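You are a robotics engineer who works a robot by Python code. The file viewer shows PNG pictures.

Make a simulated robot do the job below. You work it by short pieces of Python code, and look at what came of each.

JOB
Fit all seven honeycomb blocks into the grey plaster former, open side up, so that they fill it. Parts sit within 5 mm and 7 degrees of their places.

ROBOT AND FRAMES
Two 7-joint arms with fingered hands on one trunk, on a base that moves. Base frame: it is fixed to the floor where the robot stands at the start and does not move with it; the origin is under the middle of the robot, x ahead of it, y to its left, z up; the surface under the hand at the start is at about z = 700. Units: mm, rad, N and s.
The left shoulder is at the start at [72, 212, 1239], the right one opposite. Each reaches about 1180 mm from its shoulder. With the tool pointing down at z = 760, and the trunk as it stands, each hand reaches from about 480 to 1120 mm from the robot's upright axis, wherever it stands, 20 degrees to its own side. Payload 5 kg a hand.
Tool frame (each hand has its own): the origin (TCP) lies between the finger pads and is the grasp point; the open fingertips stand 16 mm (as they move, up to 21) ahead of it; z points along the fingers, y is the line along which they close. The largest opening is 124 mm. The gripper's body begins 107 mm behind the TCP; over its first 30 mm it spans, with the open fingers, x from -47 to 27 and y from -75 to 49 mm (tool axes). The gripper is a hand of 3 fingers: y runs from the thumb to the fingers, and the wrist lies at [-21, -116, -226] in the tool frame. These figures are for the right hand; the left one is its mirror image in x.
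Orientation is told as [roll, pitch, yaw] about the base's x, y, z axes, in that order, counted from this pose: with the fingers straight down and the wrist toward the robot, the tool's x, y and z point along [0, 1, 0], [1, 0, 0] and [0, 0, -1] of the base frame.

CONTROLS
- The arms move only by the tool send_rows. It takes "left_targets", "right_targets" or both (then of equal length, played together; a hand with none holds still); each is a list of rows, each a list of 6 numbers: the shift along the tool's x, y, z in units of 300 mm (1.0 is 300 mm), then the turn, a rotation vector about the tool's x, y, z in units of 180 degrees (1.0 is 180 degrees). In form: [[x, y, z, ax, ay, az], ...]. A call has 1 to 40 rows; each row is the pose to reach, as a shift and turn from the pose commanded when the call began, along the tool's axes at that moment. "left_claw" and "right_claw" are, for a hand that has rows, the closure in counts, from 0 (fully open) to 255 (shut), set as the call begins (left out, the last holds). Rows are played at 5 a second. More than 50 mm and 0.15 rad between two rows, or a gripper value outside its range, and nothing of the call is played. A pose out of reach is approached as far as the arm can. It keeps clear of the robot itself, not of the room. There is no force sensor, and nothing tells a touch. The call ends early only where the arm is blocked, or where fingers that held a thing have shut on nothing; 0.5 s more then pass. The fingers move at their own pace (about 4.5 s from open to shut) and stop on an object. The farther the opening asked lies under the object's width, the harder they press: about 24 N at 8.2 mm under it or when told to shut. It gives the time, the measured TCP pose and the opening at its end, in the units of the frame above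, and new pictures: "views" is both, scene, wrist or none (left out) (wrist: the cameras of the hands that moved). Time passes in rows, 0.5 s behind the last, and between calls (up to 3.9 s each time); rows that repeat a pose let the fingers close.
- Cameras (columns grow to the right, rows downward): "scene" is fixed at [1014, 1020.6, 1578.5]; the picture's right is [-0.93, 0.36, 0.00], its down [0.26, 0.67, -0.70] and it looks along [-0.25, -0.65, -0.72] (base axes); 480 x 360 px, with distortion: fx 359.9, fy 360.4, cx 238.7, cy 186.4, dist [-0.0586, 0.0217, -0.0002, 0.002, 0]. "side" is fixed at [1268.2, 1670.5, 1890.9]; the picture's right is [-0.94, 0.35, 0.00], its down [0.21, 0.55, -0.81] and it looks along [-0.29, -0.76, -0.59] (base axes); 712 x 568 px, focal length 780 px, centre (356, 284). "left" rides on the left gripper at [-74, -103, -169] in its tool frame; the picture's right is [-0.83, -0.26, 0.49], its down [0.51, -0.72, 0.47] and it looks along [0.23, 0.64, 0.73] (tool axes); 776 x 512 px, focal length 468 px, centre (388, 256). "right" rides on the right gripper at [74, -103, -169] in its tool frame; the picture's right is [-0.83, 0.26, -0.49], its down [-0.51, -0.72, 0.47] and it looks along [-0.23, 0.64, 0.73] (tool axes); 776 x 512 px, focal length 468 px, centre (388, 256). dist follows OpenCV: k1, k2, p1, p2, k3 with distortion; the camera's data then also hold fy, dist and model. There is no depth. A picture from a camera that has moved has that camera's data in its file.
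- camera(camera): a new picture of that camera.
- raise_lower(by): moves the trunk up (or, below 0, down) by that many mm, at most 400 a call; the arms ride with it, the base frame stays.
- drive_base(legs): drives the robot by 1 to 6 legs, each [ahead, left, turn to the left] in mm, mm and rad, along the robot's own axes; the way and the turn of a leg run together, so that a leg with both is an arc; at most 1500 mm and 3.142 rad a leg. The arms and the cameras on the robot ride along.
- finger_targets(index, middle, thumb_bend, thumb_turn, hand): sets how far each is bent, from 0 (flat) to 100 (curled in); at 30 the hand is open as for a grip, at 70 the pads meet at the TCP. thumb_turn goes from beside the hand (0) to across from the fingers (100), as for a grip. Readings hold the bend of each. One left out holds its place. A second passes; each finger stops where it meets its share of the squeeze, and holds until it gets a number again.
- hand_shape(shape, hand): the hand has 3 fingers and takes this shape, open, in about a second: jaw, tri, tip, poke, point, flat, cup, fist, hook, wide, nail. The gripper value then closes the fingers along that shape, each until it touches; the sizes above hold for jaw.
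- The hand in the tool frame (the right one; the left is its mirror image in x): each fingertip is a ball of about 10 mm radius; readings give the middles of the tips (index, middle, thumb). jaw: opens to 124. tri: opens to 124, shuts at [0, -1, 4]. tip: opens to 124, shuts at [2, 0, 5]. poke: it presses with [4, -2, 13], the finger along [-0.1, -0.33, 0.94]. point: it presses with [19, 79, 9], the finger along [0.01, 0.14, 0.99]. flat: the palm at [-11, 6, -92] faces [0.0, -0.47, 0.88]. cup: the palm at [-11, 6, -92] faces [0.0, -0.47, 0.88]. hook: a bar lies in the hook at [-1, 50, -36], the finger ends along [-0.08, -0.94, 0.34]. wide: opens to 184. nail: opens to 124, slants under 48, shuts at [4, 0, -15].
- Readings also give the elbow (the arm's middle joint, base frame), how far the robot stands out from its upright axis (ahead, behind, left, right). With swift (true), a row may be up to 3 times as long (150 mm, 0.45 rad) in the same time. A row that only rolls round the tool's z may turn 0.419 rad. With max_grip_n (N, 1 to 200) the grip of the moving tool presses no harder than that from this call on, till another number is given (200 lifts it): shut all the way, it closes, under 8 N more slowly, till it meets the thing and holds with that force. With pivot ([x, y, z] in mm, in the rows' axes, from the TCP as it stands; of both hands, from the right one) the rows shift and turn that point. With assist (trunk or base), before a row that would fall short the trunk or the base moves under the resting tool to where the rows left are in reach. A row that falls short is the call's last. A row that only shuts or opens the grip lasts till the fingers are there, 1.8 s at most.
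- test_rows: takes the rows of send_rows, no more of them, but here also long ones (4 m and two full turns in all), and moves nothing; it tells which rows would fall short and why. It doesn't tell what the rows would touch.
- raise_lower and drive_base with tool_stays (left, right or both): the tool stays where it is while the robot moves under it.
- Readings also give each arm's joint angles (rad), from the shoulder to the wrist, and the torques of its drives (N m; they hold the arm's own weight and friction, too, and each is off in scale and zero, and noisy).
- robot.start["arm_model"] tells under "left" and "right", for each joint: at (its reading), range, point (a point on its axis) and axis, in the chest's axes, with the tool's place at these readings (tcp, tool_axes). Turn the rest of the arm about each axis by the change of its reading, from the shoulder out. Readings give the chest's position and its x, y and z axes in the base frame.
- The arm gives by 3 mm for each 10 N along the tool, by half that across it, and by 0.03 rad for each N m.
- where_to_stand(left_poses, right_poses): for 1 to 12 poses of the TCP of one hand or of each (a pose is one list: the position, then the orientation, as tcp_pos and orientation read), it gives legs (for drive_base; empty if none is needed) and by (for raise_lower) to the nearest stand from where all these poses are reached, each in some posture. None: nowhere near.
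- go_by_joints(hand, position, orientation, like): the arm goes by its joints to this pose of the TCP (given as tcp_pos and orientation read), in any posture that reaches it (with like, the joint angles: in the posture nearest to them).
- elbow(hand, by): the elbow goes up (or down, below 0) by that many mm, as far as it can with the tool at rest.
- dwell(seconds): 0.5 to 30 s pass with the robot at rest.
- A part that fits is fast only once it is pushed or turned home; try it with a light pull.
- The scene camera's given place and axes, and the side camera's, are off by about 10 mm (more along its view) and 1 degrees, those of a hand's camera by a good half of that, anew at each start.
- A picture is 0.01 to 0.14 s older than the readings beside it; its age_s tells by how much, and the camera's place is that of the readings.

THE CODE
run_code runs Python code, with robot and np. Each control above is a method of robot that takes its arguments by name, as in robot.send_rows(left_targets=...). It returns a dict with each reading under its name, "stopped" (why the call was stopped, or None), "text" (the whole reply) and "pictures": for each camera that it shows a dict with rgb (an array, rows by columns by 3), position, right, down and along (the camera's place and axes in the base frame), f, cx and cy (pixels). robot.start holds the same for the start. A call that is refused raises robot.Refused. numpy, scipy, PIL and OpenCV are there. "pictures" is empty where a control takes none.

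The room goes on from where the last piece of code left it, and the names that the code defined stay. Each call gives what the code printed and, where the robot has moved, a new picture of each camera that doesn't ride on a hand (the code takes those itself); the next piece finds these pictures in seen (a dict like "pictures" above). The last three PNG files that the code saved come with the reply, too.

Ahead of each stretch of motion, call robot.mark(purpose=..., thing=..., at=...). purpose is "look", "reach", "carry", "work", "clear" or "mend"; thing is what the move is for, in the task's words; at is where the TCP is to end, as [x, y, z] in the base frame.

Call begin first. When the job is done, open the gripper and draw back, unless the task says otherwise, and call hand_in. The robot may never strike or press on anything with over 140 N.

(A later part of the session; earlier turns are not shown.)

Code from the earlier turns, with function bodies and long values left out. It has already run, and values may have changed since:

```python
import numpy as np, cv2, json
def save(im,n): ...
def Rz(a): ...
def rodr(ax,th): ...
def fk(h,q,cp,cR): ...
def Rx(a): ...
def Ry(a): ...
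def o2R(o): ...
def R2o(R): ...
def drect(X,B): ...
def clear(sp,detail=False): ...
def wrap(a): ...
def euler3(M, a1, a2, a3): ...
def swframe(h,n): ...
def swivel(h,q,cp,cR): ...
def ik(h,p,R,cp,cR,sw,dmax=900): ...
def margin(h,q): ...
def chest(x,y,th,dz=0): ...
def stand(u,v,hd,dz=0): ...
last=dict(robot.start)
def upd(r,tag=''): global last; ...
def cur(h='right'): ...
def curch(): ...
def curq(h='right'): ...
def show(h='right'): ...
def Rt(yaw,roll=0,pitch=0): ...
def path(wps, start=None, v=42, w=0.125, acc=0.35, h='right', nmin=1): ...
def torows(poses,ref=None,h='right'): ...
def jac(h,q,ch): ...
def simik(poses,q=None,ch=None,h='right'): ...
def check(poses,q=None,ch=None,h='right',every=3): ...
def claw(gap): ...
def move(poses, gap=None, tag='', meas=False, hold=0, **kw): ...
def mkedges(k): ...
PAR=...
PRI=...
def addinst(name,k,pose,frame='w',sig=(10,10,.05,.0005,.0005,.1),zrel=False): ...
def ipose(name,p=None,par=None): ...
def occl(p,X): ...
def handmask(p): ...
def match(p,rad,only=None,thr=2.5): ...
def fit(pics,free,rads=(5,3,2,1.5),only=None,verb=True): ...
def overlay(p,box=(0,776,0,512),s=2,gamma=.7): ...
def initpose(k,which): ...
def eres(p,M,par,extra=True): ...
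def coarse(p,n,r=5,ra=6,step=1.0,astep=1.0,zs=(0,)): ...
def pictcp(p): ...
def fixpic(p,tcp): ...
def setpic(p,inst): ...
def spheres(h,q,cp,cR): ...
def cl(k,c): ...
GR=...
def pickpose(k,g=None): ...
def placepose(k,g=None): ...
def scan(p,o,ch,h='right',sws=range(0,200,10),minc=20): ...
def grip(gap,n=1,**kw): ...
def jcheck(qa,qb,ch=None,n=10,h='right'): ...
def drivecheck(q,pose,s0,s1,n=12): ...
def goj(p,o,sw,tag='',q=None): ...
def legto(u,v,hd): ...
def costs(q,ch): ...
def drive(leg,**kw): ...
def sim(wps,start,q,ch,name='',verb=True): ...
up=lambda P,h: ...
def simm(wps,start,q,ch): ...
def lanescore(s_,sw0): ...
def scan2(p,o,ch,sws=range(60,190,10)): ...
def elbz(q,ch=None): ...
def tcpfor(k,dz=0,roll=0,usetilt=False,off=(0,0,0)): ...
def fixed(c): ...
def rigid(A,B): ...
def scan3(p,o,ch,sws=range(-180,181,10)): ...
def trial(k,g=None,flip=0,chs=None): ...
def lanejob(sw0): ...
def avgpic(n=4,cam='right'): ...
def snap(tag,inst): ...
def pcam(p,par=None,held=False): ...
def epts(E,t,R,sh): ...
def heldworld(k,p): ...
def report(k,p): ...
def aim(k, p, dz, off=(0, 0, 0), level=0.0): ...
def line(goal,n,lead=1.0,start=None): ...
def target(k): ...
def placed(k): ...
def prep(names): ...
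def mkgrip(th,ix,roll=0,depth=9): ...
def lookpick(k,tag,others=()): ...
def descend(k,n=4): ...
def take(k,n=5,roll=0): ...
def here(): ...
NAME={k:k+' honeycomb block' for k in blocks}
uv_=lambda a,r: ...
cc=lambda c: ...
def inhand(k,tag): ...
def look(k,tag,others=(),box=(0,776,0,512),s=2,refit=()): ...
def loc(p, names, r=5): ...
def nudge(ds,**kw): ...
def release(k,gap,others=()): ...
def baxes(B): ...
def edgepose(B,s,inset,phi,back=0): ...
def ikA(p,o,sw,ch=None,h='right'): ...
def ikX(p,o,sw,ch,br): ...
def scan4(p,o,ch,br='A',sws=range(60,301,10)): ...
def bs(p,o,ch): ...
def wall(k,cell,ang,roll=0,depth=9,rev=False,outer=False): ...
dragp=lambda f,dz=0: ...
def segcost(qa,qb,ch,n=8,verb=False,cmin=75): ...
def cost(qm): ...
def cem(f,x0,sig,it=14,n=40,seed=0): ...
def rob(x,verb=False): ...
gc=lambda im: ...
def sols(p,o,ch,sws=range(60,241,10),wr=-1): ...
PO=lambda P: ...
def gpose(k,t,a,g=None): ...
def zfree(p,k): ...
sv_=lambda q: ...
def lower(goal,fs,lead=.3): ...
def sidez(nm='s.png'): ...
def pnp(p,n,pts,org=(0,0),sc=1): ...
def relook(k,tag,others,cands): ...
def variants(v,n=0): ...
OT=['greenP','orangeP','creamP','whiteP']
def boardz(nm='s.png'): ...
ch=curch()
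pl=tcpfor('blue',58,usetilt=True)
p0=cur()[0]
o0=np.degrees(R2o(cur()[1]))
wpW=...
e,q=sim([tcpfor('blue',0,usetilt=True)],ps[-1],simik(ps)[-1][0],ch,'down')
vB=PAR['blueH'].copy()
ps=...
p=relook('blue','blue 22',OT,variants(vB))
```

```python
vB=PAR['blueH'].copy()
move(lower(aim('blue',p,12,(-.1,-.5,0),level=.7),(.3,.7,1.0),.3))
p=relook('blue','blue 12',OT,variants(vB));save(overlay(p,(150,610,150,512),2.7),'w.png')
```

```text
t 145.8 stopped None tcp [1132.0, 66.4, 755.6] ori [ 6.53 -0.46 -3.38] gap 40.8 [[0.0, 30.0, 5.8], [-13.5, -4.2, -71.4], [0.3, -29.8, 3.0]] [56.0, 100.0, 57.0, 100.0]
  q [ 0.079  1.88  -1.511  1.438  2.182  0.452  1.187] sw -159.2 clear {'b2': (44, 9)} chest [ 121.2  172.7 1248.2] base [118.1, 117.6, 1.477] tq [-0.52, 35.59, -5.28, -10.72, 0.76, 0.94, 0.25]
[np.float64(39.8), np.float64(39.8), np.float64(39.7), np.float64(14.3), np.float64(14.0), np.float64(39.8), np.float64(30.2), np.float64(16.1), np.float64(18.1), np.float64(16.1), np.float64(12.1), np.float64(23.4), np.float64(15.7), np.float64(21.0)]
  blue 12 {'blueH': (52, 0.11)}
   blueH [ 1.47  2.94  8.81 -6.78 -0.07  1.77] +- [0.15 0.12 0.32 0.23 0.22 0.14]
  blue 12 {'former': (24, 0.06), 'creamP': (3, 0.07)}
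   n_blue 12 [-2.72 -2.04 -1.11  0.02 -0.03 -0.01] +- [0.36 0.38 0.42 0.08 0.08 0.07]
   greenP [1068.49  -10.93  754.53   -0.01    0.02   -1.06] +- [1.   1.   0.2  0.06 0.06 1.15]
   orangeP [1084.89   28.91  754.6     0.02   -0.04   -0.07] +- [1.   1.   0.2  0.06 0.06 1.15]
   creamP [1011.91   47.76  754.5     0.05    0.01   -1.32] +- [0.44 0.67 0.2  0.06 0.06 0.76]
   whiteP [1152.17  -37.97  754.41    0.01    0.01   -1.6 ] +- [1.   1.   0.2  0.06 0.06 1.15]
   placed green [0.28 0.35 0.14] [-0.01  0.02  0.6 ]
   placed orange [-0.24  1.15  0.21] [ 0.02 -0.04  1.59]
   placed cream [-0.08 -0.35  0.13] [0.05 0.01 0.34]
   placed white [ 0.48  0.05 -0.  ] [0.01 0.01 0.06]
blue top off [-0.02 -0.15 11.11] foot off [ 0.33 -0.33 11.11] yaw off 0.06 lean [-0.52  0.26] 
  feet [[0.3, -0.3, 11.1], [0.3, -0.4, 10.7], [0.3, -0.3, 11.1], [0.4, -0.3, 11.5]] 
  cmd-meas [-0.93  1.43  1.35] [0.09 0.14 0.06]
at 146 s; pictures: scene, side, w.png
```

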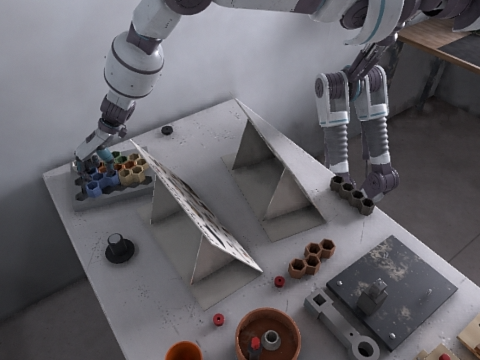

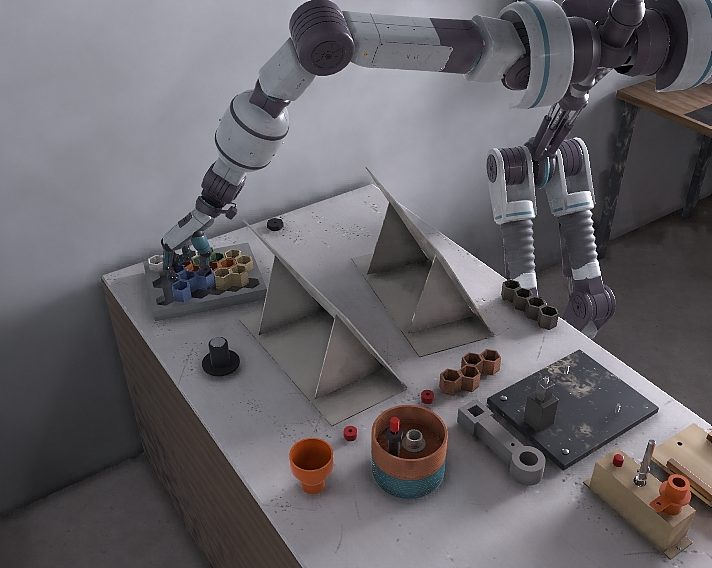

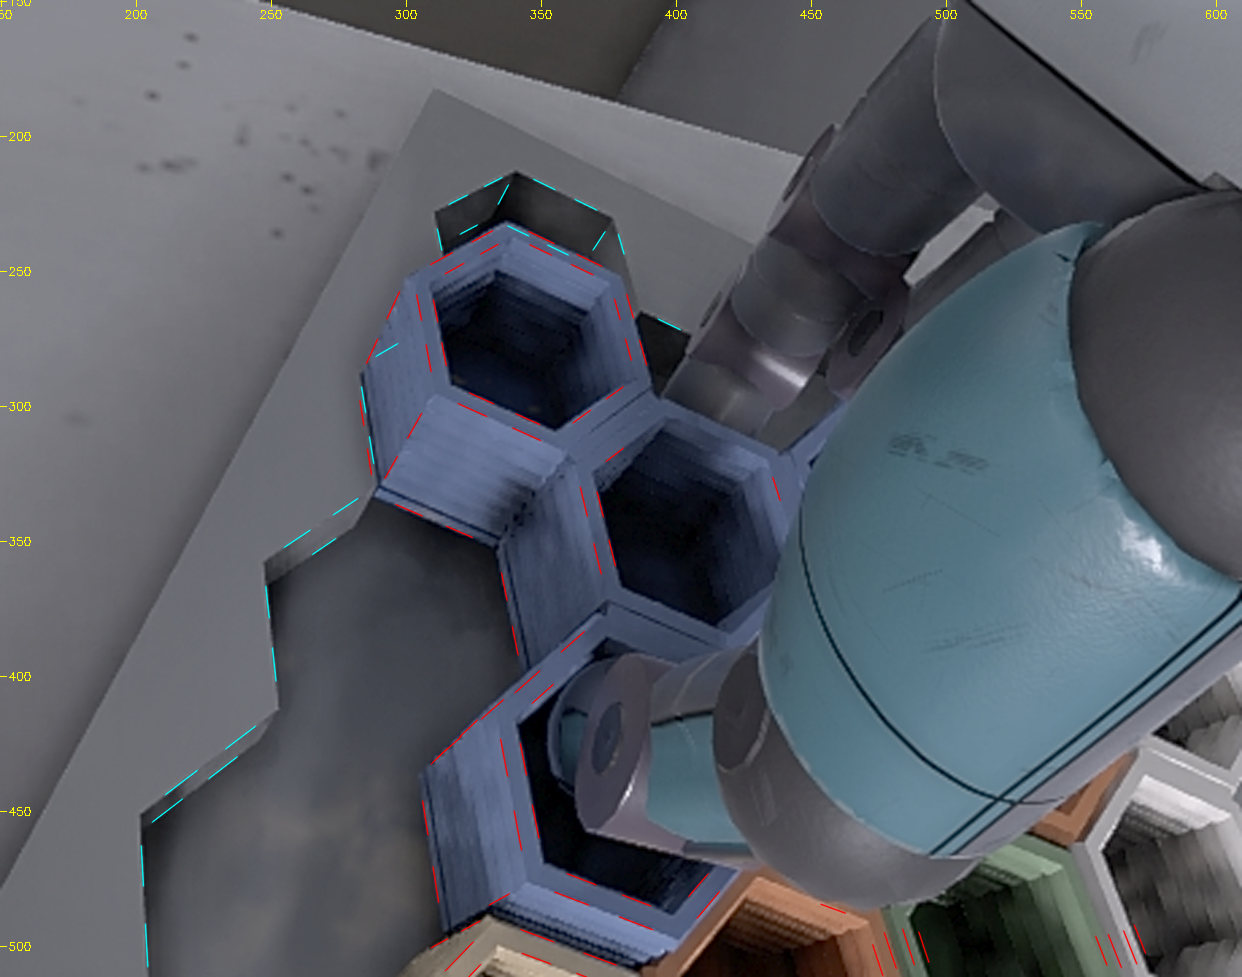

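```python
vB=PAR['blueH'].copy()
move(lower(aim('blue',p,-.6,(-.4,-.6,0),level=.6),(.35,.75,1.0),.6))
p=relook('blue','blue in',OT,variants(vB));save(overlay(p,(150,610,150,512),2.7),'w.png')
```

```text
t 146.8 stopped None tcp [1129.6, 68.0, 746.7] ori [ 6.82  0.11 -3.32] gap 40.8 [[0.0, 30.0, 5.8], [-13.5, -4.2, -71.4], [0.3, -29.8, 3.0]] [56.0, 100.0, 57.0, 100.0]
  q [ 0.082  1.859 -1.504  1.419  2.173  0.445  1.19 ] sw -159.7 clear {'b2': (46, 9)} chest [ 120.9  172.8 1248.2] base [118.1, 117.6, 1.477] tq [-1.39, 34.33, -4.74, -10.19, 0.42, 0.9, 0.33]
[np.float64(36.2), np.float64(36.2), np.float64(36.1), np.float64(14.4), np.float64(13.3), np.float64(36.0), np.float64(32.2), np.float64(15.2), np.float64(19.7), np.float64(13.3), np.float64(14.1), np.float64(21.8), np.float64(15.9), np.float64(17.4)]
  blue in {'blueH': (49, 0.13)}
   blueH [ 1.65  2.84  8.53 -6.63 -0.36  1.89] +- [0.17 0.12 0.33 0.25 0.26 0.16]
  blue in {'former': (26, 0.06), 'orangeP': (1, 0.04), 'creamP': (4, 0.18)}
   n_blue in [-1.92 -1.86  1.66  0.01 -0.01  0.01] +- [0.35 0.36 0.37 0.08 0.08 0.07]
   greenP [1068.49  -10.93  754.53   -0.01    0.02   -1.06] +- [1.   1.   0.2  0.06 0.06 1.15]
   orangeP [1084.69   28.55  754.6     0.02   -0.04    0.14] +- [0.9  0.64 0.2  0.06 0.06 1.05]
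   creamP [1011.61   47.95  754.5     0.06    0.01   -1.53] +- [0.39 0.61 0.2  0.06 0.06 0.71]
   whiteP [1152.17  -37.97  754.41    0.01    0.01   -1.6 ] +- [1.   1.   0.2  0.06 0.06 1.15]
   placed green [0.28 0.35 0.14] [-0.01  0.02  0.6 ]
   placed orange [-0.44  0.8   0.21] [ 0.02 -0.04  1.8 ]
   placed cream [-0.39 -0.16  0.12] [0.06 0.01 0.13]
   placed white [ 0.48  0.05 -0.  ] [0.01 0.01 0.06]
blue top off [-0.39 -0.04  0.07] foot off [-0.21  0.09  0.07] yaw off 0.20 lean [-0.26 -0.18] 
  feet [[-0.3, 0.2, 0.3], [-0.2, -0.1, -0.1], [-0.2, 0.1, 0.1], [-0.1, 0.2, 0.0]] 
  cmd-meas [ 0.9  -0.52 -1.46] [-0.08 -0.11 -0.06]
at 147 s; pictures: scene, side, w.png
```

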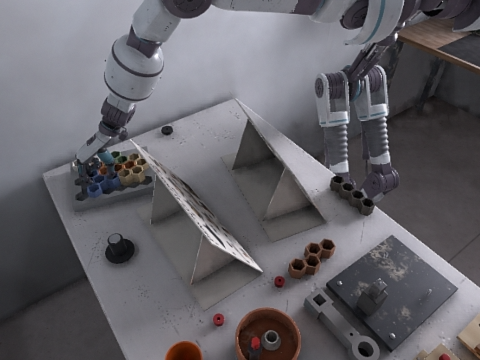

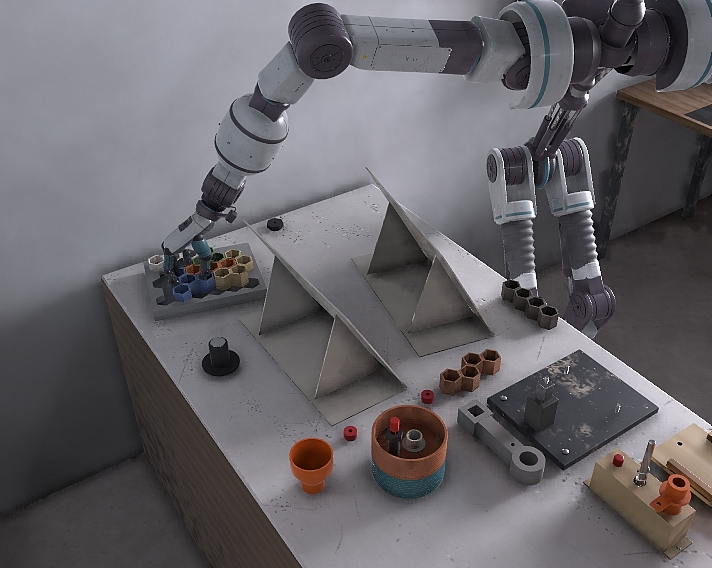

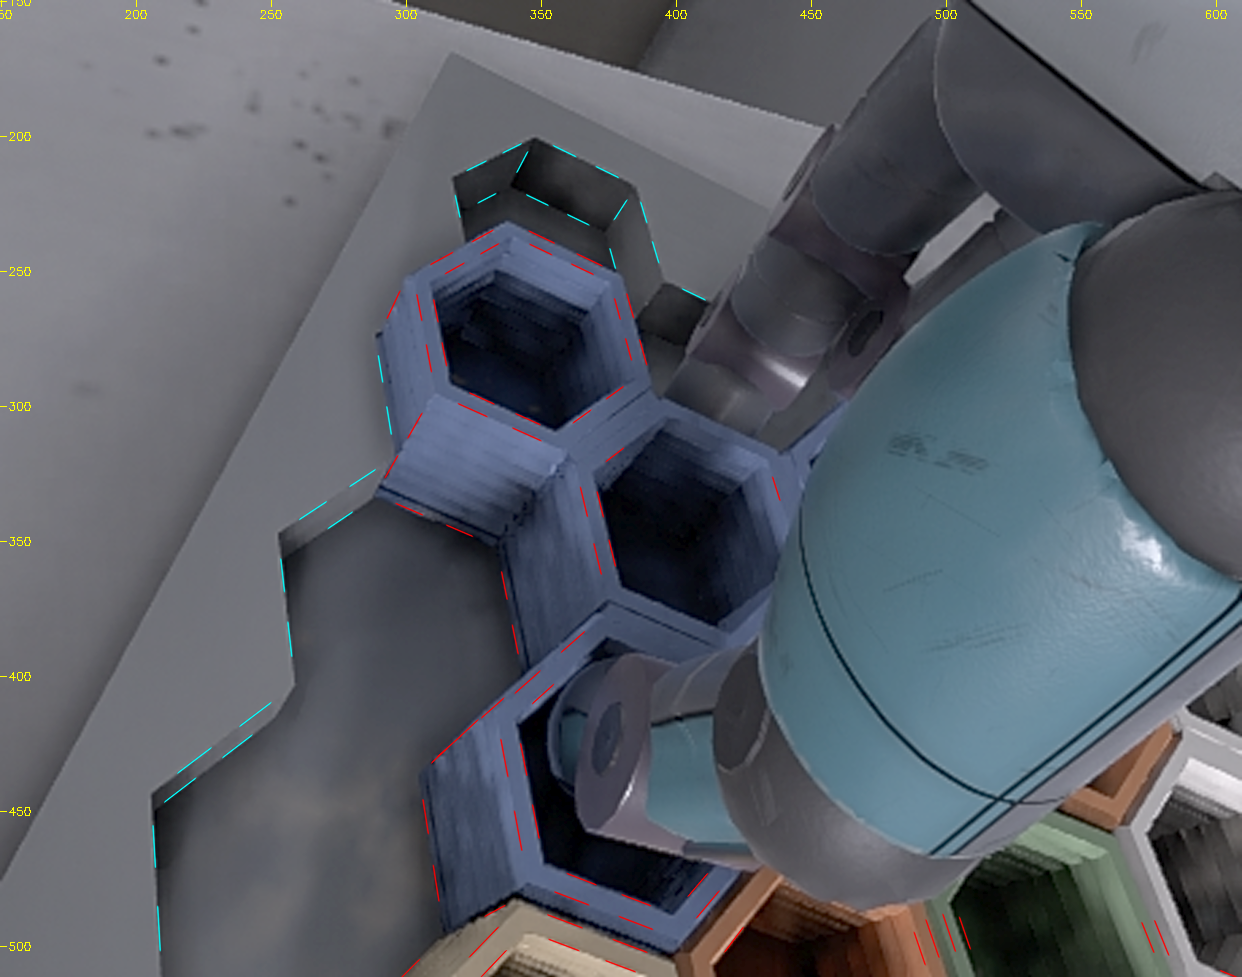

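```python
p=release('blue',54,OT);OT=['greenP','orangeP','creamP','whiteP','blueP']
nudge([(0,0,10),(1,-2,35),(4,-6,60)])
p=snap('blue left',['former']+OT);PRI['n_blue left']=(np.zeros(6),np.array([3,3,3,.0015,.0015,.0015]))
for n_ in OT: PRI[n_]=(PAR[n_].copy(),np.array([1,1,.2,.001,.001,.02]))
loc(p,['former']+OT);save(overlay(p),'w.png')
ch=curch()
def wide(th,ix,roll=0,depth=9,dy=-1):
    g=mkgrip(th,ix,roll,depth);g['yaw']+=dy;return g
b=lambda c:cl('brown',c);d_=lambda c:cl('dark',c)
CG={'brown':[wide(b(10)+uv_(-60,6.85),b(16)+uv_(-60,30),r,5) for r in(0,8)]+[wide(b(10)+uv_(-90,7.9),b(21)+uv_(90,7.9),r) for r in(0,5)]+[wide(b(21)+uv_(90,7.9),b(10)+uv_(-90,7.9),0),wide(b(10)+uv_(60,6.85),b(5)+uv_(60,30),0,5)],
 'dark':[wide(d_(1)+uv_(0,6.85),d_(3)+uv_(180,6.85),r) for r in(12,18)]+[wide(d_(0)+uv_(0,6.85),d_(3)+uv_(180,6.85),15)]}
for k,L in CG.items():
    for i,g in enumerate(L):
        for nm,(P_,o) in[('pick%d'%f,gpose(k,ipose(k+'0')[0],PAR[k+'0'][5]+np.radians(f),g)) for f in(0,180)]+[('place',placepose(k,g))]:
            for wr in(-1,1):
                s=sols(P_,o,ch,wr=wr)
                if s and s[0][0]>5: ok=[x[1] for x in s if x[0]>25] or [0];s=s[0];print(f'{k:6}{i} w{g["w"]:.0f} {nm:8}{np.degrees(wrap(np.radians(o[2]))):5.0f} r{o[0]:3.0f}',s[1],min(ok),max(ok),s[2].round(2),round(s[3][0]),s[3][1:],round(s[4],2))
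```

```text
t 148.3 stopped None tcp [1129.5, 67.9, 746.7] ori [ 6.93  0.11 -3.32] gap 54.9 [[-0.2, 37.4, 4.6], [-13.0, -4.6, -57.5], [-0.1, -37.6, 3.8]] [52.0, 93.0, 52.0, 100.0]
  q [ 0.082  1.859 -1.504  1.419  2.173  0.445  1.19 ] sw -159.7 clear {'b2': (46, 9)} chest [ 120.8  172.8 1248.2] base [118.1, 117.6, 1.477] tq [-0.51, 33.94, -5.12, -8.74, 0.53, 0.78, 0.23]
  blue rel {'blueP': (49, 0.11), 'former': (26, 0.08), 'orangeP': (2, 0.48), 'creamP': (4, 0.05)}
   n_blue rel [-2.03 -1.78  1.9   0.02  0.01  0.01] +- [0.32 0.34 0.3  0.07 0.07 0.07]
   blueP [1133.2    71.86  754.59    0.01   -0.02   -1.6 ] +- [0.2  0.1  0.25 0.1  0.1  0.12]
   greenP [1068.49  -10.93  754.53   -0.01    0.02   -1.06] +- [1.   1.   0.2  0.06 0.06 1.15]
   orangeP [1084.74   28.65  754.6     0.02   -0.04    0.06] +- [0.9  0.64 0.2  0.06 0.06 1.05]
   creamP [1011.74   47.78  754.5     0.05    0.01   -1.33] +- [0.36 0.58 0.2  0.06 0.06 0.67]
   whiteP [1152.17  -37.97  754.41    0.01    0.01   -1.6 ] +- [1.   1.   0.2  0.06 0.06 1.15]
   placed blue [-0.6  -0.09  0.18] [ 0.01 -0.02  0.06]
   placed green [0.28 0.35 0.14] [-0.01  0.02  0.6 ]
   placed orange [-0.39  0.89  0.21] [ 0.02 -0.04  1.71]
   placed cream [-0.25 -0.33  0.13] [0.05 0.01 0.33]
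   placed white [ 0.48  0.05 -0.  ] [0.01 0.01 0.06]
t 149.4 stopped None tcp [1132.9, 62.3, 807.2] ori [ 6.76  0.06 -3.38] gap 54.8 [[-0.2, 37.4, 4.6], [-12.7, -4.3, -57.3], [-0.1, -37.6, 3.8]] [52.0, 93.0, 52.0, 100.0]
  q [ 0.11   1.957 -1.578  1.477  2.054  0.464  1.321] sw -157.7 clear {'b2': (54, 9)} chest [ 120.4  172.9 1248.7] base [118.0, 117.6, 1.477] tq [0.01, 34.07, -5.18, -10.44, 0.5, 0.59, 0.24]
  blue left {'former': (37, 0.07), 'greenP': (4, 0.28), 'orangeP': (4, 0.16), 'whiteP': (1, 0.08), 'blueP': (60, 0.15)}
   n_blue left [-2.25 -1.27  1.23  0.02  0.02 -0.  ] +- [0.41 0.42 0.33 0.07 0.07 0.06]
   greenP [1068.29  -10.8   754.52   -0.01    0.02   -0.89] +- [0.49 0.44 0.2  0.06 0.06 1.  ]
   orangeP [1085.31   28.45  754.61    0.02   -0.04   -0.2 ] +- [0.26 0.35 0.2  0.06 0.06 0.98]
   creamP [1011.74   47.78  754.5     0.05    0.01   -1.33] +- [1.   1.   0.2  0.06 0.06 1.15]
   whiteP [1151.95  -37.55  754.39    0.      0.01   -1.95] +- [0.93 0.72 0.2  0.06 0.06 0.98]
   blueP [1133.39   71.98  754.59    0.02   -0.01   -1.52] +- [0.16 0.11 0.19 0.06 0.06 0.11]
   placed green [0.08 0.48 0.13] [-0.01  0.02  0.77]
   placed orange [0.18 0.69 0.22] [ 0.02 -0.04  1.46]
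   placed cream [-0.25 -0.33  0.13] [0.05 0.01 0.33]
   placed white [ 0.26  0.46 -0.02] [ 0.    0.01 -0.29]
   placed blue [-0.42  0.03  0.18] [ 0.02 -0.01  0.14]
brown 0 w45 pick180  -127 r  0 130 100 140 [-0.82  2.08  0.53  1.71  2.24 -1.17 -2.4 ] 37 ('b1', 4) 0.34
brown 0 w45 pick180  -127 r  0 130 100 140 [-0.82  2.08  0.53  1.71 -0.9   1.17  0.74] 37 ('b1', 4) 0.34
brown 0 w45 place     -63 r  0 80 60 200 [-0.42  0.97  0.98  1.04  0.6  -1.43  1.69] 70 ('b2', 10) 0.58
brown 0 w45 place     -63 r  0 90 80 210 [-0.54  1.01  0.93  1.04 -2.4   1.37 -1.38] 75 ('b2', 9) 0.46
brown 1 w45 pick180  -127 r  8 110 110 140 [ 1.86  1.17 -1.95  1.7   1.93 -1.47 -2.13] 44 ('b1', 10) 0.53
brown 1 w45 pick180  -127 r  8 110 110 140 [ 1.86  1.17 -1.95  1.7  -1.21  1.47  1.01] 44 ('b1', 10) 0.53
brown 1 w45 place     -63 r  8 70 60 200 [-0.34  0.85  1.07  1.16  0.44 -1.39  1.72] 68 ('b2', 0) 0.61
brown 1 w45 place     -63 r  8 90 80 220 [-0.59  0.94  0.96  1.16 -2.46  1.29 -1.25] 67 ('b2', 0) 0.41
brown 2 w37 pick0      23 r  0 130 0 0 [-0.71  1.99  0.34  2.18  0.57 -1.24  2.5 ] 14 ('b1', 1) 0.33
brown 2 w37 pick0      23 r  0 140 0 0 [-0.63  2.13  0.18  2.18 -2.56  1.16 -0.5 ] 14 ('b1', 1) 0.3
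brown 2 w37 pick180  -157 r  0 130 100 140 [-0.8   2.02  0.5   1.7   2.44 -0.97 -2.14] 69 ('b1', 4) 0.36
brown 2 w37 pick180  -157 r  0 130 100 160 [-0.8   2.02  0.5   1.7  -0.7   0.97  1.  ] 69 ('b1', 4) 0.36
brown 2 w37 place     -93 r  0 160 80 190 [ 1.25  1.67 -2.02  0.86  1.98 -1.12  2.2 ] 57 ('b2', 10) 0.55
brown 2 w37 place     -93 r  0 160 80 200 [ 1.25  1.67 -2.02  0.86 -1.16  1.12 -0.94] 57 ('b2', 10) 0.55
brown 3 w37 pick180  -157 r  5 130 100 140 [-0.84  2.05  0.54  1.67  2.42 -1.03 -2.06] 76 ('b1', 10) 0.32
brown 3 w37 pick180  -157 r  5 140 100 150 [-0.73  2.16  0.33  1.67 -0.54  0.95  0.95] 77 ('b1', 4) 0.4
brown 3 w37 place     -93 r  5 150 70 190 [ 1.59  1.75 -2.19  0.96  1.73 -1.12  2.36] 60 ('b2', 10) 0.37
brown 3 w37 place     -93 r  5 150 80 210 [ 1.59  1.75 -2.19  0.96 -1.41  1.12 -0.78] 60 ('b2', 10) 0.37
brown 4 w37 pick0    -157 r  0 110 80 140 [ 1.74  1.32 -1.81  1.64  2.13 -1.23 -2.01] 66 ('b1', 10) 0.73
brown 4 w37 pick0    -157 r  0 110 80 160 [ 1.74  1.32 -1.81  1.64 -1.01  1.23  1.13] 66 ('b1', 10) 0.75
brown 4 w37 pick180    23 r  0 130 130 140 [-0.78  2.07  0.4   2.21  0.6  -1.3   2.58] 37 ('b1', 10) 0.3
brown 4 w37 pick180    23 r  0 140 130 140 [-0.7   2.22  0.24  2.21 -2.52  1.21 -0.42] 40 ('b1', 2) 0.3
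brown 5 w45 pick0     173 r  0 110 0 0 [ 1.67  1.42 -1.78  1.87  2.09 -0.83 -1.5 ] 16 ('b1', 6) 0.64
brown 5 w45 pick0     173 r  0 110 0 0 [ 1.67  1.42 -1.78  1.87 -1.05  0.83  1.64] 16 ('b1', 6) 0.64
brown 5 w45 pick180    -7 r  0 130 0 0 [-0.76  2.08  0.43  2.04  0.97 -1.34  2.76] 41 ('b1', 10) 0.24
brown 5 w45 pick180    -7 r  0 140 130 150 [-0.67  2.22  0.26  2.04 -2.12  1.21 -0.29] 59 ('b1', 1) 0.35
brown 5 w45 place      57 r  0 70 60 210 [-0.35  0.94  1.15  0.76  1.68 -1.02 -1.03] 73 ('wall', 10) 0.73
brown 5 w45 place      57 r  0 70 60 210 [-0.35  0.94  1.15  0.76 -1.46  1.02  2.11] 73 ('wall', 10) 0.73
dark  0 w51 pick0     -77 r 12 110 110 110 [ 1.92  0.75 -2.28  2.32  1.53 -1.42 -1.82] 105 ('b1', 12) 0.2
dark  0 w51 pick0     -77 r 12 110 110 110 [ 1.92  0.75 -2.28  2.32 -1.61  1.42  1.32] 105 ('b1', 12) 0.2
dark  0 w51 place      -3 r 12 180 0 0 [ 0.75  1.93 -1.87  1.6  -0.71 -0.4  -2.47] 17 ('b2', 6) 0.53
dark  0 w51 place      -3 r 12 180 0 0 [ 0.75  1.93 -1.87  1.6   2.43  0.4   0.67] 17 ('b2', 6) 0.43
dark  1 w51 pick0     -77 r 18 110 100 110 [ 1.91  0.68 -2.29  2.31  1.52 -1.46 -1.71] 117 ('b1', 14) 0.21
dark  1 w51 pick0     -77 r 18 110 100 110 [ 1.91  0.68 -2.29  2.31 -1.62  1.46  1.43] 117 ('b1', 14) 0.21
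dark  1 w51 place      -3 r 18 170 60 230 [ 1.14  1.98 -2.11  1.58 -0.83 -0.37 -2.46] 36 ('b2', 6) 0.45
dark  1 w51 place      -3 r 18 160 60 230 [ 1.38  2.05 -2.2   1.58  2.47  0.28  0.39] 36 ('b2', 6) 0.37
dark  2 w93 pick0     -77 r 15 100 100 110 [ 1.76  0.78 -2.07  2.27  1.5  -1.61 -1.8 ] 67 ('b1', 14) 0.24
dark  2 w93 pick0     -77 r 15 100 100 110 [ 1.76  0.78 -2.07  2.27 -1.64  1.61  1.34] 67 ('b1', 14) 0.24
dark  2 w93 place      -3 r 15 180 60 230 [ 0.81  1.95 -1.92  1.65 -0.76 -0.47 -2.43] 35 ('b2', 6) 0.58
dark  2 w93 place      -3 r 15 170 60 230 [ 1.09  2.   -2.07  1.65  2.5   0.38  0.47] 35 ('b2', 6) 0.36
at 149 s; pictures: scene, side, w.png
```

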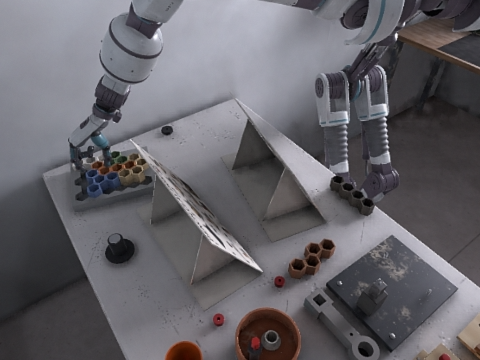

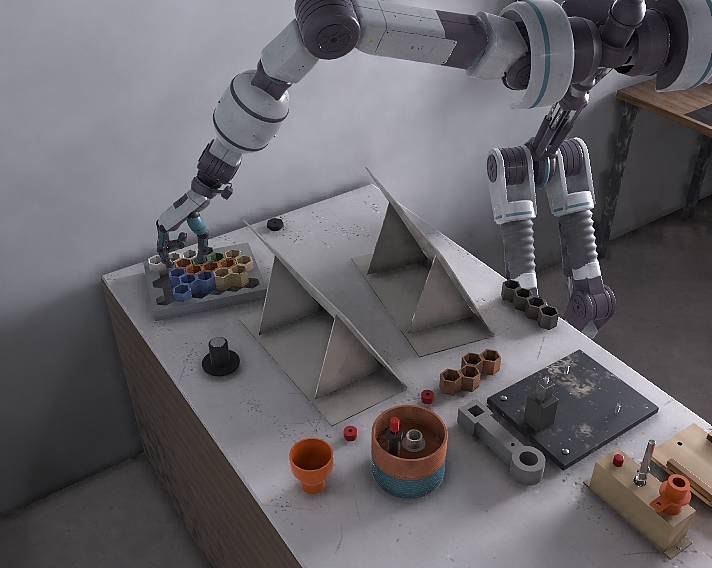

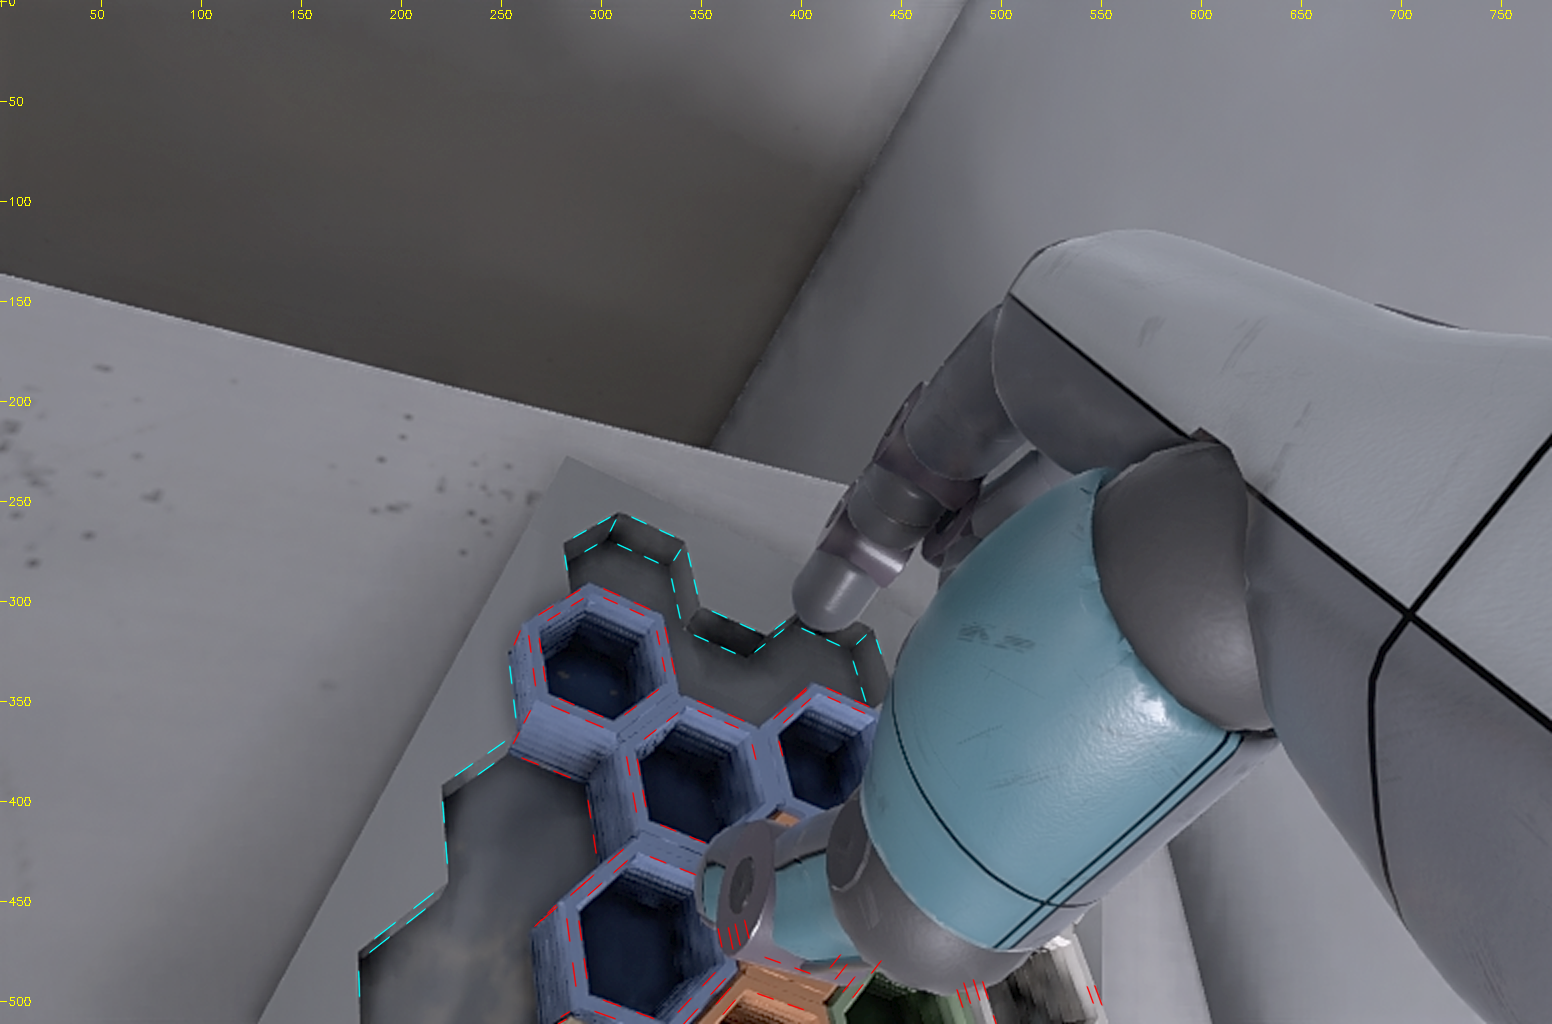

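```python
if abs(np.degrees(PAR['brown0'][5])-114.4)<1:
    PAR['brown0'][5]+=np.pi;PRI['brown0']=(PAR['brown0'].copy(),PRI['brown0'][1])
GR['brown']=wide(b(10)+uv_(-90,7.9),b(21)+uv_(90,7.9),3);pk=pickpose('brown');print(pk);ch=curch()
hv=(pk[0]+[0,8,62],pk[1])
for wpB in ([(np.array([1150,70,900]),[5,0,8]),(np.array([1060,250,1050]),[3,0,65]),(np.array([830,560,1060]),[3,0,150]),(hv[0]+[40,35,130],[3,0,192]),hv],
            [(np.array([1150,70,900]),[5,0,15]),(np.array([1100,330,1030]),[3,0,90]),(np.array([850,640,1040]),[3,0,165]),(hv[0]+[40,40,130],[3,0,196]),hv]):
    ps=path(wpB,w=.135);q=check(ps,every=3);print(min(float(sv_(x[0])[-1]) for x in simik(ps)),min(clear(np.array([np.r_[p_,50]]))[0] for p_,R in ps[3:-3]))
    e,q=sim([pk],ps[-1],q,ch,'down')
    pl=up(placepose('brown'),58);pl=(pl[0],pl[1]+[0,0,360])
    e,q=sim([(pk[0]+[0,3,40],pk[1]),(pk[0]+[30,40,190],pk[1]+[0,0,5]),(np.array([830,520,1075]),[3,0,225]),(np.array([1070,230,1075]),[3,0,250]),(pl[0]+[-10,25,100],pl[1]-[0,0,3]),pl],e,q,ch,'carry')
    e,q=sim([up(pl,-58)],e,q,ch,'place');print(sv_(q))
```

```text
(array([593.297, 584.715, 733.084]), array([  3.   ,   0.   , 203.404]))
   0 [1138.   63.  826.] q [ 0.12  1.98 -1.6   1.47  1.97  0.48  1.38] sw -157 {'b2': (65, 9)} 
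   2 [1150.   70.  902.] q [ 0.12  2.07 -1.67  1.46  1.72  0.59  1.51] sw -155 {} 
   5 [1125.  128.  990.] q [ 0.12  2.21 -1.68  1.49  1.5   0.83  1.4 ] sw -154 {} 
   8 [1082.  211. 1041.] q [ 0.11  2.33 -1.6   1.54  1.32  0.99  1.25] sw -158 {} 
   11 [1035.  293. 1053.] q [ 0.08  2.39 -1.47  1.54  1.16  1.1   1.09] sw -162 {} 
   14 [ 982.  386. 1057.] q [ 0.02  2.44 -1.28  1.54  1.    1.19  0.96] sw -165 {} 
   17 [ 919.  477. 1059.] q [-0.06  2.51 -1.07  1.53  0.86  1.26  0.85] sw -168 {} 
   20 [ 845.  550. 1060.] q [-0.09  2.57 -0.86  1.53  0.67  1.31  0.75] sw -174 {} 
   23 [ 750.  596. 1030.] q [-0.1   2.57 -0.59  1.61  0.41  1.24  0.69] sw 175 {} 
   26 [656. 625. 955.] q [-0.22  2.57 -0.34  1.69  0.24  1.12  0.62] sw 170 {} 
   29 [602. 612. 846.] q [-0.43  2.56 -0.19  1.73  0.15  0.97  0.5 ] sw 169 {} 
   31 [593. 593. 795.] q [-0.52  2.55 -0.15  1.74  0.13  0.9   0.44] sw 169 {'b1': (81, 5)} 
0.117 42.32005795428172
down          n=3 sw 169..170->170 j2 2.52..2.54 j4min 1.68 marg j2:0.03 dq 0.06 {} [-0.66  2.52 -0.09  1.68  0.13  0.84  0.41] 
carry         n=31 sw 163..173->173 j2 1.80..2.57 j4min 1.01 marg j2:0.00 dq 0.09 {} [ 0.45  1.8  -1.42  1.01 -0.97  1.   -0.93] 
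place         n=3 sw 172..172->172 j2 1.69..1.77 j4min 0.92 marg j2:0.80 dq 0.05 {'b2': (54, 13, 'r2')} [ 0.44  1.69 -1.4   0.92 -1.    0.99 -0.91] 
[1.983 1.833 1.205 0.5   0.201 0.129]
   0 [1137.   63.  826.] q [ 0.12  1.98 -1.61  1.47  1.96  0.5   1.37] sw -157 {'b2': (67, 9)} 
   2 [1150.   69.  895.] q [ 0.12  2.04 -1.68  1.42  1.69  0.66  1.47] sw -153 {} 
   5 [1145.  111.  955.] q [ 0.11  2.1  -1.7   1.36  1.48  0.9   1.37] sw -153 {} 
   8 [1131.  196. 1000.] q [ 0.08  2.17 -1.6   1.31  1.29  1.06  1.27] sw -156 {} 
   11 [1110.  294. 1026.] q [ 0.02  2.21 -1.42  1.24  1.11  1.19  1.17] sw -161 {} 
   14 [1077.  390. 1033.] q [-0.09  2.23 -1.21  1.15  0.94  1.32  1.06] sw -165 {} 
   17 [1018.  497. 1037.] q [-0.21  2.31 -0.97  1.12  0.81  1.4   0.95] sw -168 {} 
   20 [ 941.  593. 1039.] q [-0.32  2.43 -0.78  1.12  0.71  1.47  0.83] sw -169 {} 
   23 [ 837.  640. 1039.] q [-0.32  2.57 -0.65  1.26  0.56  1.48  0.64] sw -173 {} 
   26 [722. 638. 997.] q [-0.23  2.57 -0.42  1.53  0.28  1.28  0.61] sw 173 {} 
   29 [630. 632. 919.] q [-0.31  2.57 -0.24  1.68  0.15  1.1   0.57] sw 168 {} 
   32 [595. 599. 813.] q [-0.49  2.55 -0.15  1.74  0.11  0.92  0.47] sw 168 {'b1': (88, 6)} 
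   33 [593. 593. 795.] q [-0.52  2.54 -0.14  1.74  0.11  0.9   0.46] sw 169 {'b1': (81, 5)} 
0.12 25.951218996791354
down          n=3 sw 169..169->169 j2 2.51..2.53 j4min 1.68 marg j2:0.03 dq 0.06 {} [-0.66  2.51 -0.09  1.68  0.12  0.84  0.42] 
carry         n=31 sw 163..173->173 j2 1.80..2.57 j4min 1.01 marg j2:0.00 dq 0.09 {} [ 0.45  1.8  -1.42  1.01 -0.97  1.   -0.93] 
place         n=3 sw 172..172->172 j2 1.69..1.77 j4min 0.92 marg j2:0.80 dq 0.05 {'b2': (54, 13, 'r2')} [ 0.44  1.69 -1.4   0.92 -1.    0.99 -0.91] 
[1.983 1.833 1.205 0.5   0.201 0.129]
at 149 s; pictures: none, as the robot has not moved
```

```python
qp=sols(*pk,ch,[135],1)[0][2];print(qp)
for wp1 in([(np.array([1150,70,900]),[5,0,8]),(np.array([1080,200,1050]),[3,0,50])],[(np.array([1150,70,900]),[5,0,8]),(np.array([1060,250,1060]),[3,0,65]),(np.array([950,420,1075]),[3,0,115])]):
    e,qa=sim(wp1,cur(),curq(),ch,'rise')
    for d in([0,8,62],[15,30,140],[30,45,220]):
        h2=(pk[0]+d,pk[1]);e2,qh=sim([h2],PO(pk),qp,ch,'   back',False);print(d,qh.round(2),end=' ');segcost(qa,qh,ch,n=14,verb=True)
jcheck(qa,sim([hv],PO(pk),qp,ch,'',False)[1])
```

```text
[-0.76   2.094  0.413  1.683 -0.625  0.961  0.988]
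rise          n=10 sw -157..-153->-157 j2 1.98..2.35 j4min 1.46 marg j2:0.21 dq 0.12 {} [ 0.11  2.35 -1.63  1.56  1.35  0.96  1.28] 
[0, 8, 62] [-0.6   2.06  0.37  1.74 -0.65  1.04  1.06] dev 61 sink 5 clear -30 self 402 L 705 A 2.84
[15, 30, 140] [-0.45  2.05  0.36  1.73 -0.64  1.18  1.11] dev 73 sink 22 clear -24 self 402 L 694 A 2.84
[30, 45, 220] [-0.3   2.04  0.36  1.7  -0.62  1.32  1.16] dev 89 sink 55 clear -19 self 401 L 691 A 2.85
rise          n=19 sw -167..-154->-167 j2 1.98..2.49 j4min 1.46 marg j2:0.08 dq 0.13 {} [ 0.    2.49 -1.2   1.52  0.89  1.28  0.87] 
[0, 8, 62] [-0.6   2.06  0.37  1.74 -0.65  1.04  1.06] dev 59 sink 0 clear 30 self 383 L 511 A 1.74
[15, 30, 140] [-0.45  2.05  0.36  1.73 -0.64  1.18  1.11] dev 66 sink 7 clear 37 self 383 L 477 A 1.74
[30, 45, 220] [-0.3   2.04  0.36  1.7  -0.62  1.32  1.16] dev 73 sink 25 clear 38 self 382 L 452 A 1.74
  0.00 [ 950.  420. 1075.] [  3.  -0. 115.] sw -167 {}
  0.10 [ 898.  441. 1016.] [ 10.   2. 124.] sw -171 {'b2': (78, 6)}
  0.20 [847. 456. 965.] [ 16.   2. 134.] sw -175 {'b2': (58, 8)}
  0.30 [799. 466. 924.] [ 20.   1. 144.] sw 179 {'b2': (58, 8)}
  0.40 [756. 475. 889.] [ 23.  -1. 154.] sw 174 {'b1': (64, 5), 'b2': (48, 1)}
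  0.50 [717. 485. 860.] [ 23.  -3. 164.] sw 167 {'b1': (41, 5), 'b2': (42, 0)}
  0.60 [683. 497. 837.] [ 22.  -5. 173.] sw 160 {'b1': (31, 5), 'b2': (43, 0)}
  0.70 [653. 513. 819.] [  19.   -5. -178.] sw 153 {'b1': (31, 5), 'b2': (68, 0)}
  0.80 [629. 534. 805.] [  14.   -5. -170.] sw 146 {'b1': (40, 6)}
  0.90 [609. 561. 797.] [   9.   -3. -163.] sw 138 {'b1': (57, 6)}
  1.00 [593. 593. 795.] [   3.    0. -157.] sw 131 {'b1': (81, 5)}
at 149 s; pictures: none, as the robot has not moved
```

```python
top=(np.array([1060,260,1070]),np.array([3,0,75.]))
wpB=[(np.array([830,560,1065]),[3,0,152]),(hv[0]+[40,35,130],[3,0,192]),hv]
for sw in(170,160,150,135):
    for s in sols(*top,ch,[sw],1):
        qt=s[2];print(sw,qt.round(2),end=' ');segcost(curq(),qt,ch,n=14,verb=True)
        e,q=sim(wpB,PO(top),qt,ch,'across');e,q=sim([pk],e,q,ch,'down')
        e,q=sim([(pk[0]+[0,3,40],pk[1]),(pk[0]+[30,40,190],pk[1]+[0,0,5]),(np.array([830,520,1075]),[3,0,225]),(np.array([1070,230,1075]),[3,0,250]),(pl[0]+[-10,25,100],pl[1]-[0,0,3]),pl],e,q,ch,'carry')
        e,q=sim([up(pl,-58)],e,q,ch,'place');print(sv_(q))
```

```text
170 [ 0.59  2.34 -1.48  1.47  0.62  0.87  1.4 ] dev 69 sink 0 clear 47 self 388 L 375 A 1.39
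across        n=22 sw 155..169->158 j2 2.30..2.41 j4min 1.47 marg j2:0.16 dq 0.09 {} [-0.51  2.4  -0.02  1.74 -0.13  0.9   0.65] 
down          n=3 sw 158..159->159 j2 2.38..2.39 j4min 1.68 marg j2:0.17 dq 0.07 {} [-0.65  2.38  0.04  1.68 -0.12  0.84  0.61] 
carry         n=31 sw 152..168->168 j2 1.79..2.45 j4min 1.01 marg j2:0.12 dq 0.09 {} [ 0.6   1.79 -1.5   1.01 -1.05  1.03 -0.9 ] 
place         n=3 sw 169..169->169 j2 1.68..1.76 j4min 0.92 marg j2:0.80 dq 0.05 {'b2': (55, 13, 'r2')} [ 0.6   1.68 -1.51  0.92 -1.05  1.01 -0.9 ] 
[1.973 1.851 1.187 0.49  0.214 0.128]
160 [ 0.75  2.33 -1.47  1.47  0.4   0.81  1.54] dev 81 sink 0 clear 44 self 392 L 390 A 1.40
across        n=22 sw 142..159->148 j2 2.21..2.32 j4min 1.47 marg j2:0.25 dq 0.10 {} [-0.51  2.28  0.1   1.74 -0.33  0.93  0.81] 
down          n=3 sw 149..150->150 j2 2.27..2.27 j4min 1.68 marg j2:0.29 dq 0.07 {} [-0.67  2.27  0.16  1.68 -0.32  0.87  0.76] 
carry         n=31 sw 139..164->164 j2 1.79..2.31 j4min 1.01 marg j2:0.26 dq 0.10 {} [ 0.77  1.79 -1.6   1.01 -1.13  1.07 -0.88] 
place         n=3 sw 165..167->167 j2 1.68..1.76 j4min 0.92 marg j2:0.80 dq 0.05 {'b2': (56, 13, 'r2')} [ 0.77  1.68 -1.64  0.92 -1.09  1.03 -0.88] 
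[1.961 1.867 1.169 0.482 0.231 0.123]
150 [ 0.91  2.31 -1.45  1.47  0.16  0.78  1.71] dev 94 sink 0 clear 42 self 399 L 410 A 1.43
across        n=22 sw 128..149->139 j2 2.04..2.30 j4min 1.47 marg j2:0.26 dq 0.12 {} [-0.54  2.16  0.23  1.74 -0.51  0.98  0.95] 
down          n=3 sw 140..142->142 j2 2.16..2.17 j4min 1.68 marg j2:0.39 dq 0.07 {} [-0.71  2.17  0.29  1.68 -0.49  0.91  0.89] 
carry         n=31 sw 122..159->159 j2 1.79..2.17 j4min 1.01 marg j6:0.12 dq 0.12 {} [ 0.94  1.79 -1.69  1.01 -1.21  1.1  -0.86] 
place         n=3 sw 160..164->164 j2 1.69..1.77 j4min 0.92 marg j3:0.80 dq 0.05 {'b2': (57, 13, 'r2')} [ 0.93  1.69 -1.77  0.92 -1.14  1.04 -0.87] 
[1.95  1.876 1.154 0.478 0.248 0.117]
135 [ 1.16  2.29 -1.44  1.47 -0.21  0.78  1.97] dev 116 sink 0 clear 38 self 413 L 450 A 1.51
across        n=22 sw 71..134->76 j2 1.13..2.28 j4min 1.47 marg j6:0.24 dq 0.15 {'b1': (24, 13, 'r21')} [ 0.82  1.13 -0.47  1.74 -1.36  1.68  1.47] 
down          n=3 sw 76..77->77 j2 1.09..1.12 j4min 1.68 marg j6:0.34 dq 0.03 {'b1': (1, 13, 'r2')} [ 0.76  1.09 -0.51  1.68 -1.42  1.62  1.4 ] 
carry         n=31 sw -160..115->115 j2 -0.40..1.61 j4min 0.54 marg j1:0.00 dq 4.12 {'b1': (5, 13, 'r0'), 'b2': (16, 6, 'r16')} [-1.    1.2   0.98  1.01 -1.89  1.48 -0.85] ERR
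place         n=3 sw 117..123->123 j2 1.22..1.26 j4min 0.92 marg j1:0.18 dq 0.12 {'b2': (58, 13, 'r2')} [-0.87  1.26  0.72  0.92 -1.8   1.37 -0.84] 
[1.982 1.701 1.203 0.534 0.287 0.083]
at 149 s; pictures: none, as the robot has not moved
```

```python
qt=sols(*top,ch,[158],1)[0][2];Q=curq()+np.linspace(0,1,41)[:,None]*(qt-curq());cm=min(clear(np.vstack([spheres('right',q,*ch),np.r_[fk('right',q,*ch)[0],50]]))[0] for q in Q);print(cm)
assert cm>35
robot.mark(purpose='reach',thing=NAME['brown'],at=pk[0].tolist())
goj(*top,None,q=qt)
ps=path(wpB);q=check(ps,every=3);o=simik(ps);cm=min(clear(np.vstack([spheres('right',x[0],*ch),np.r_[P_[0],50]]))[0] for x,P_ in zip(o,ps));sw=np.degrees(swivel('right',q,*ch));print(cm,sw)
assert cm>35 and 120<sw<165 and not last['stopped']
move(ps,gap=49,meas=True)
p=lookpick('brown','brown hover');zfree(p,'brown0')
```

```text
42.618066428693766
asked q [ 0.78   2.324 -1.462  1.467  0.358  0.805  1.576]
t 152.5 stopped None tcp [1060.0, 260.8, 1069.4] ori [ 2.98 -0.06 75.  ] gap 54.8 [[-0.2, 37.4, 4.6], [-12.7, -4.3, -57.3], [-0.1, -37.6, 3.8]] [52.0, 93.0, 52.0, 100.0]
  q [ 0.766  2.328 -1.461  1.473  0.377  0.805  1.564] sw 158.7 clear {} chest [ 120.8  172.8 1248.8] base [118.1, 117.6, 1.477] tq [-2.07, 31.46, 3.69, -13.77, 0.94, 0.38, 0.25]
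   2 [1024.  342. 1069.] q [ 0.7   2.29 -1.29  1.47  0.28  0.89  1.49] sw 155 {} 
   5 [ 966.  436. 1068.] q [ 0.59  2.24 -1.04  1.47  0.14  1.    1.41] sw 150 {} 
   8 [ 896.  512. 1067.] q [ 0.45  2.2  -0.77  1.49  0.01  1.11  1.33] sw 145 {} 
   11 [ 816.  568. 1063.] q [ 0.3   2.19 -0.5   1.53 -0.11  1.2   1.24] sw 142 {} 
   14 [ 716.  608. 1010.] q [ 0.07  2.2  -0.23  1.64 -0.2   1.18  1.12] sw 141 {} 
   17 [632. 628. 922.] q [-0.23  2.24  0.    1.7  -0.27  1.09  0.98] sw 143 {} 
   20 [596. 600. 813.] q [-0.48  2.26  0.1   1.74 -0.34  0.96  0.85] sw 146 {'b1': (89, 6)} 
   21 [593. 593. 795.] q [-0.52  2.26  0.11  1.74 -0.35  0.93  0.83] sw 147 {'b1': (81, 5)} 
51.85060105722083 146.97396450811266
t 157.4 stopped None tcp [594.3, 593.0, 794.7] ori [   3.04   -0.34 -156.47] gap 49.6 [[-0.2, 34.1, 4.9], [-12.7, -4.3, -57.3], [0.3, -35.0, 2.8]] [54.0, 93.0, 54.0, 100.0]
  q [-0.518  2.258  0.117  1.737 -0.354  0.941  0.831] sw 146.6 clear {'b1': (80, 5)} chest [ 121.9  172.5 1247.8] base [118.1, 117.6, 1.477] tq [30.85, 11.97, 5.3, -3.17, 0.66, 0.93, 0.22]
  coarse brown0 87 3.74 [ 6.5 -0.5  0. ] 0.0
  brown hover {'brown0': (87, 0.29)}
   brown0 [623.22 581.4    0.03  -0.01   0.01 294.84] +- [0.06 0.05 0.05 0.03 0.03 0.08]
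   moved [ 6.475 -0.522  0.026 -0.     0.     0.008]
  brown hover {'brown0': (88, 0.14)}
   brown0 [623.7  581.37   1.04  -0.    -0.   294.78] +- [0.11 0.04 0.25 0.03 0.03 0.07]
at 157 s; pictures: scene, side, w.png
```

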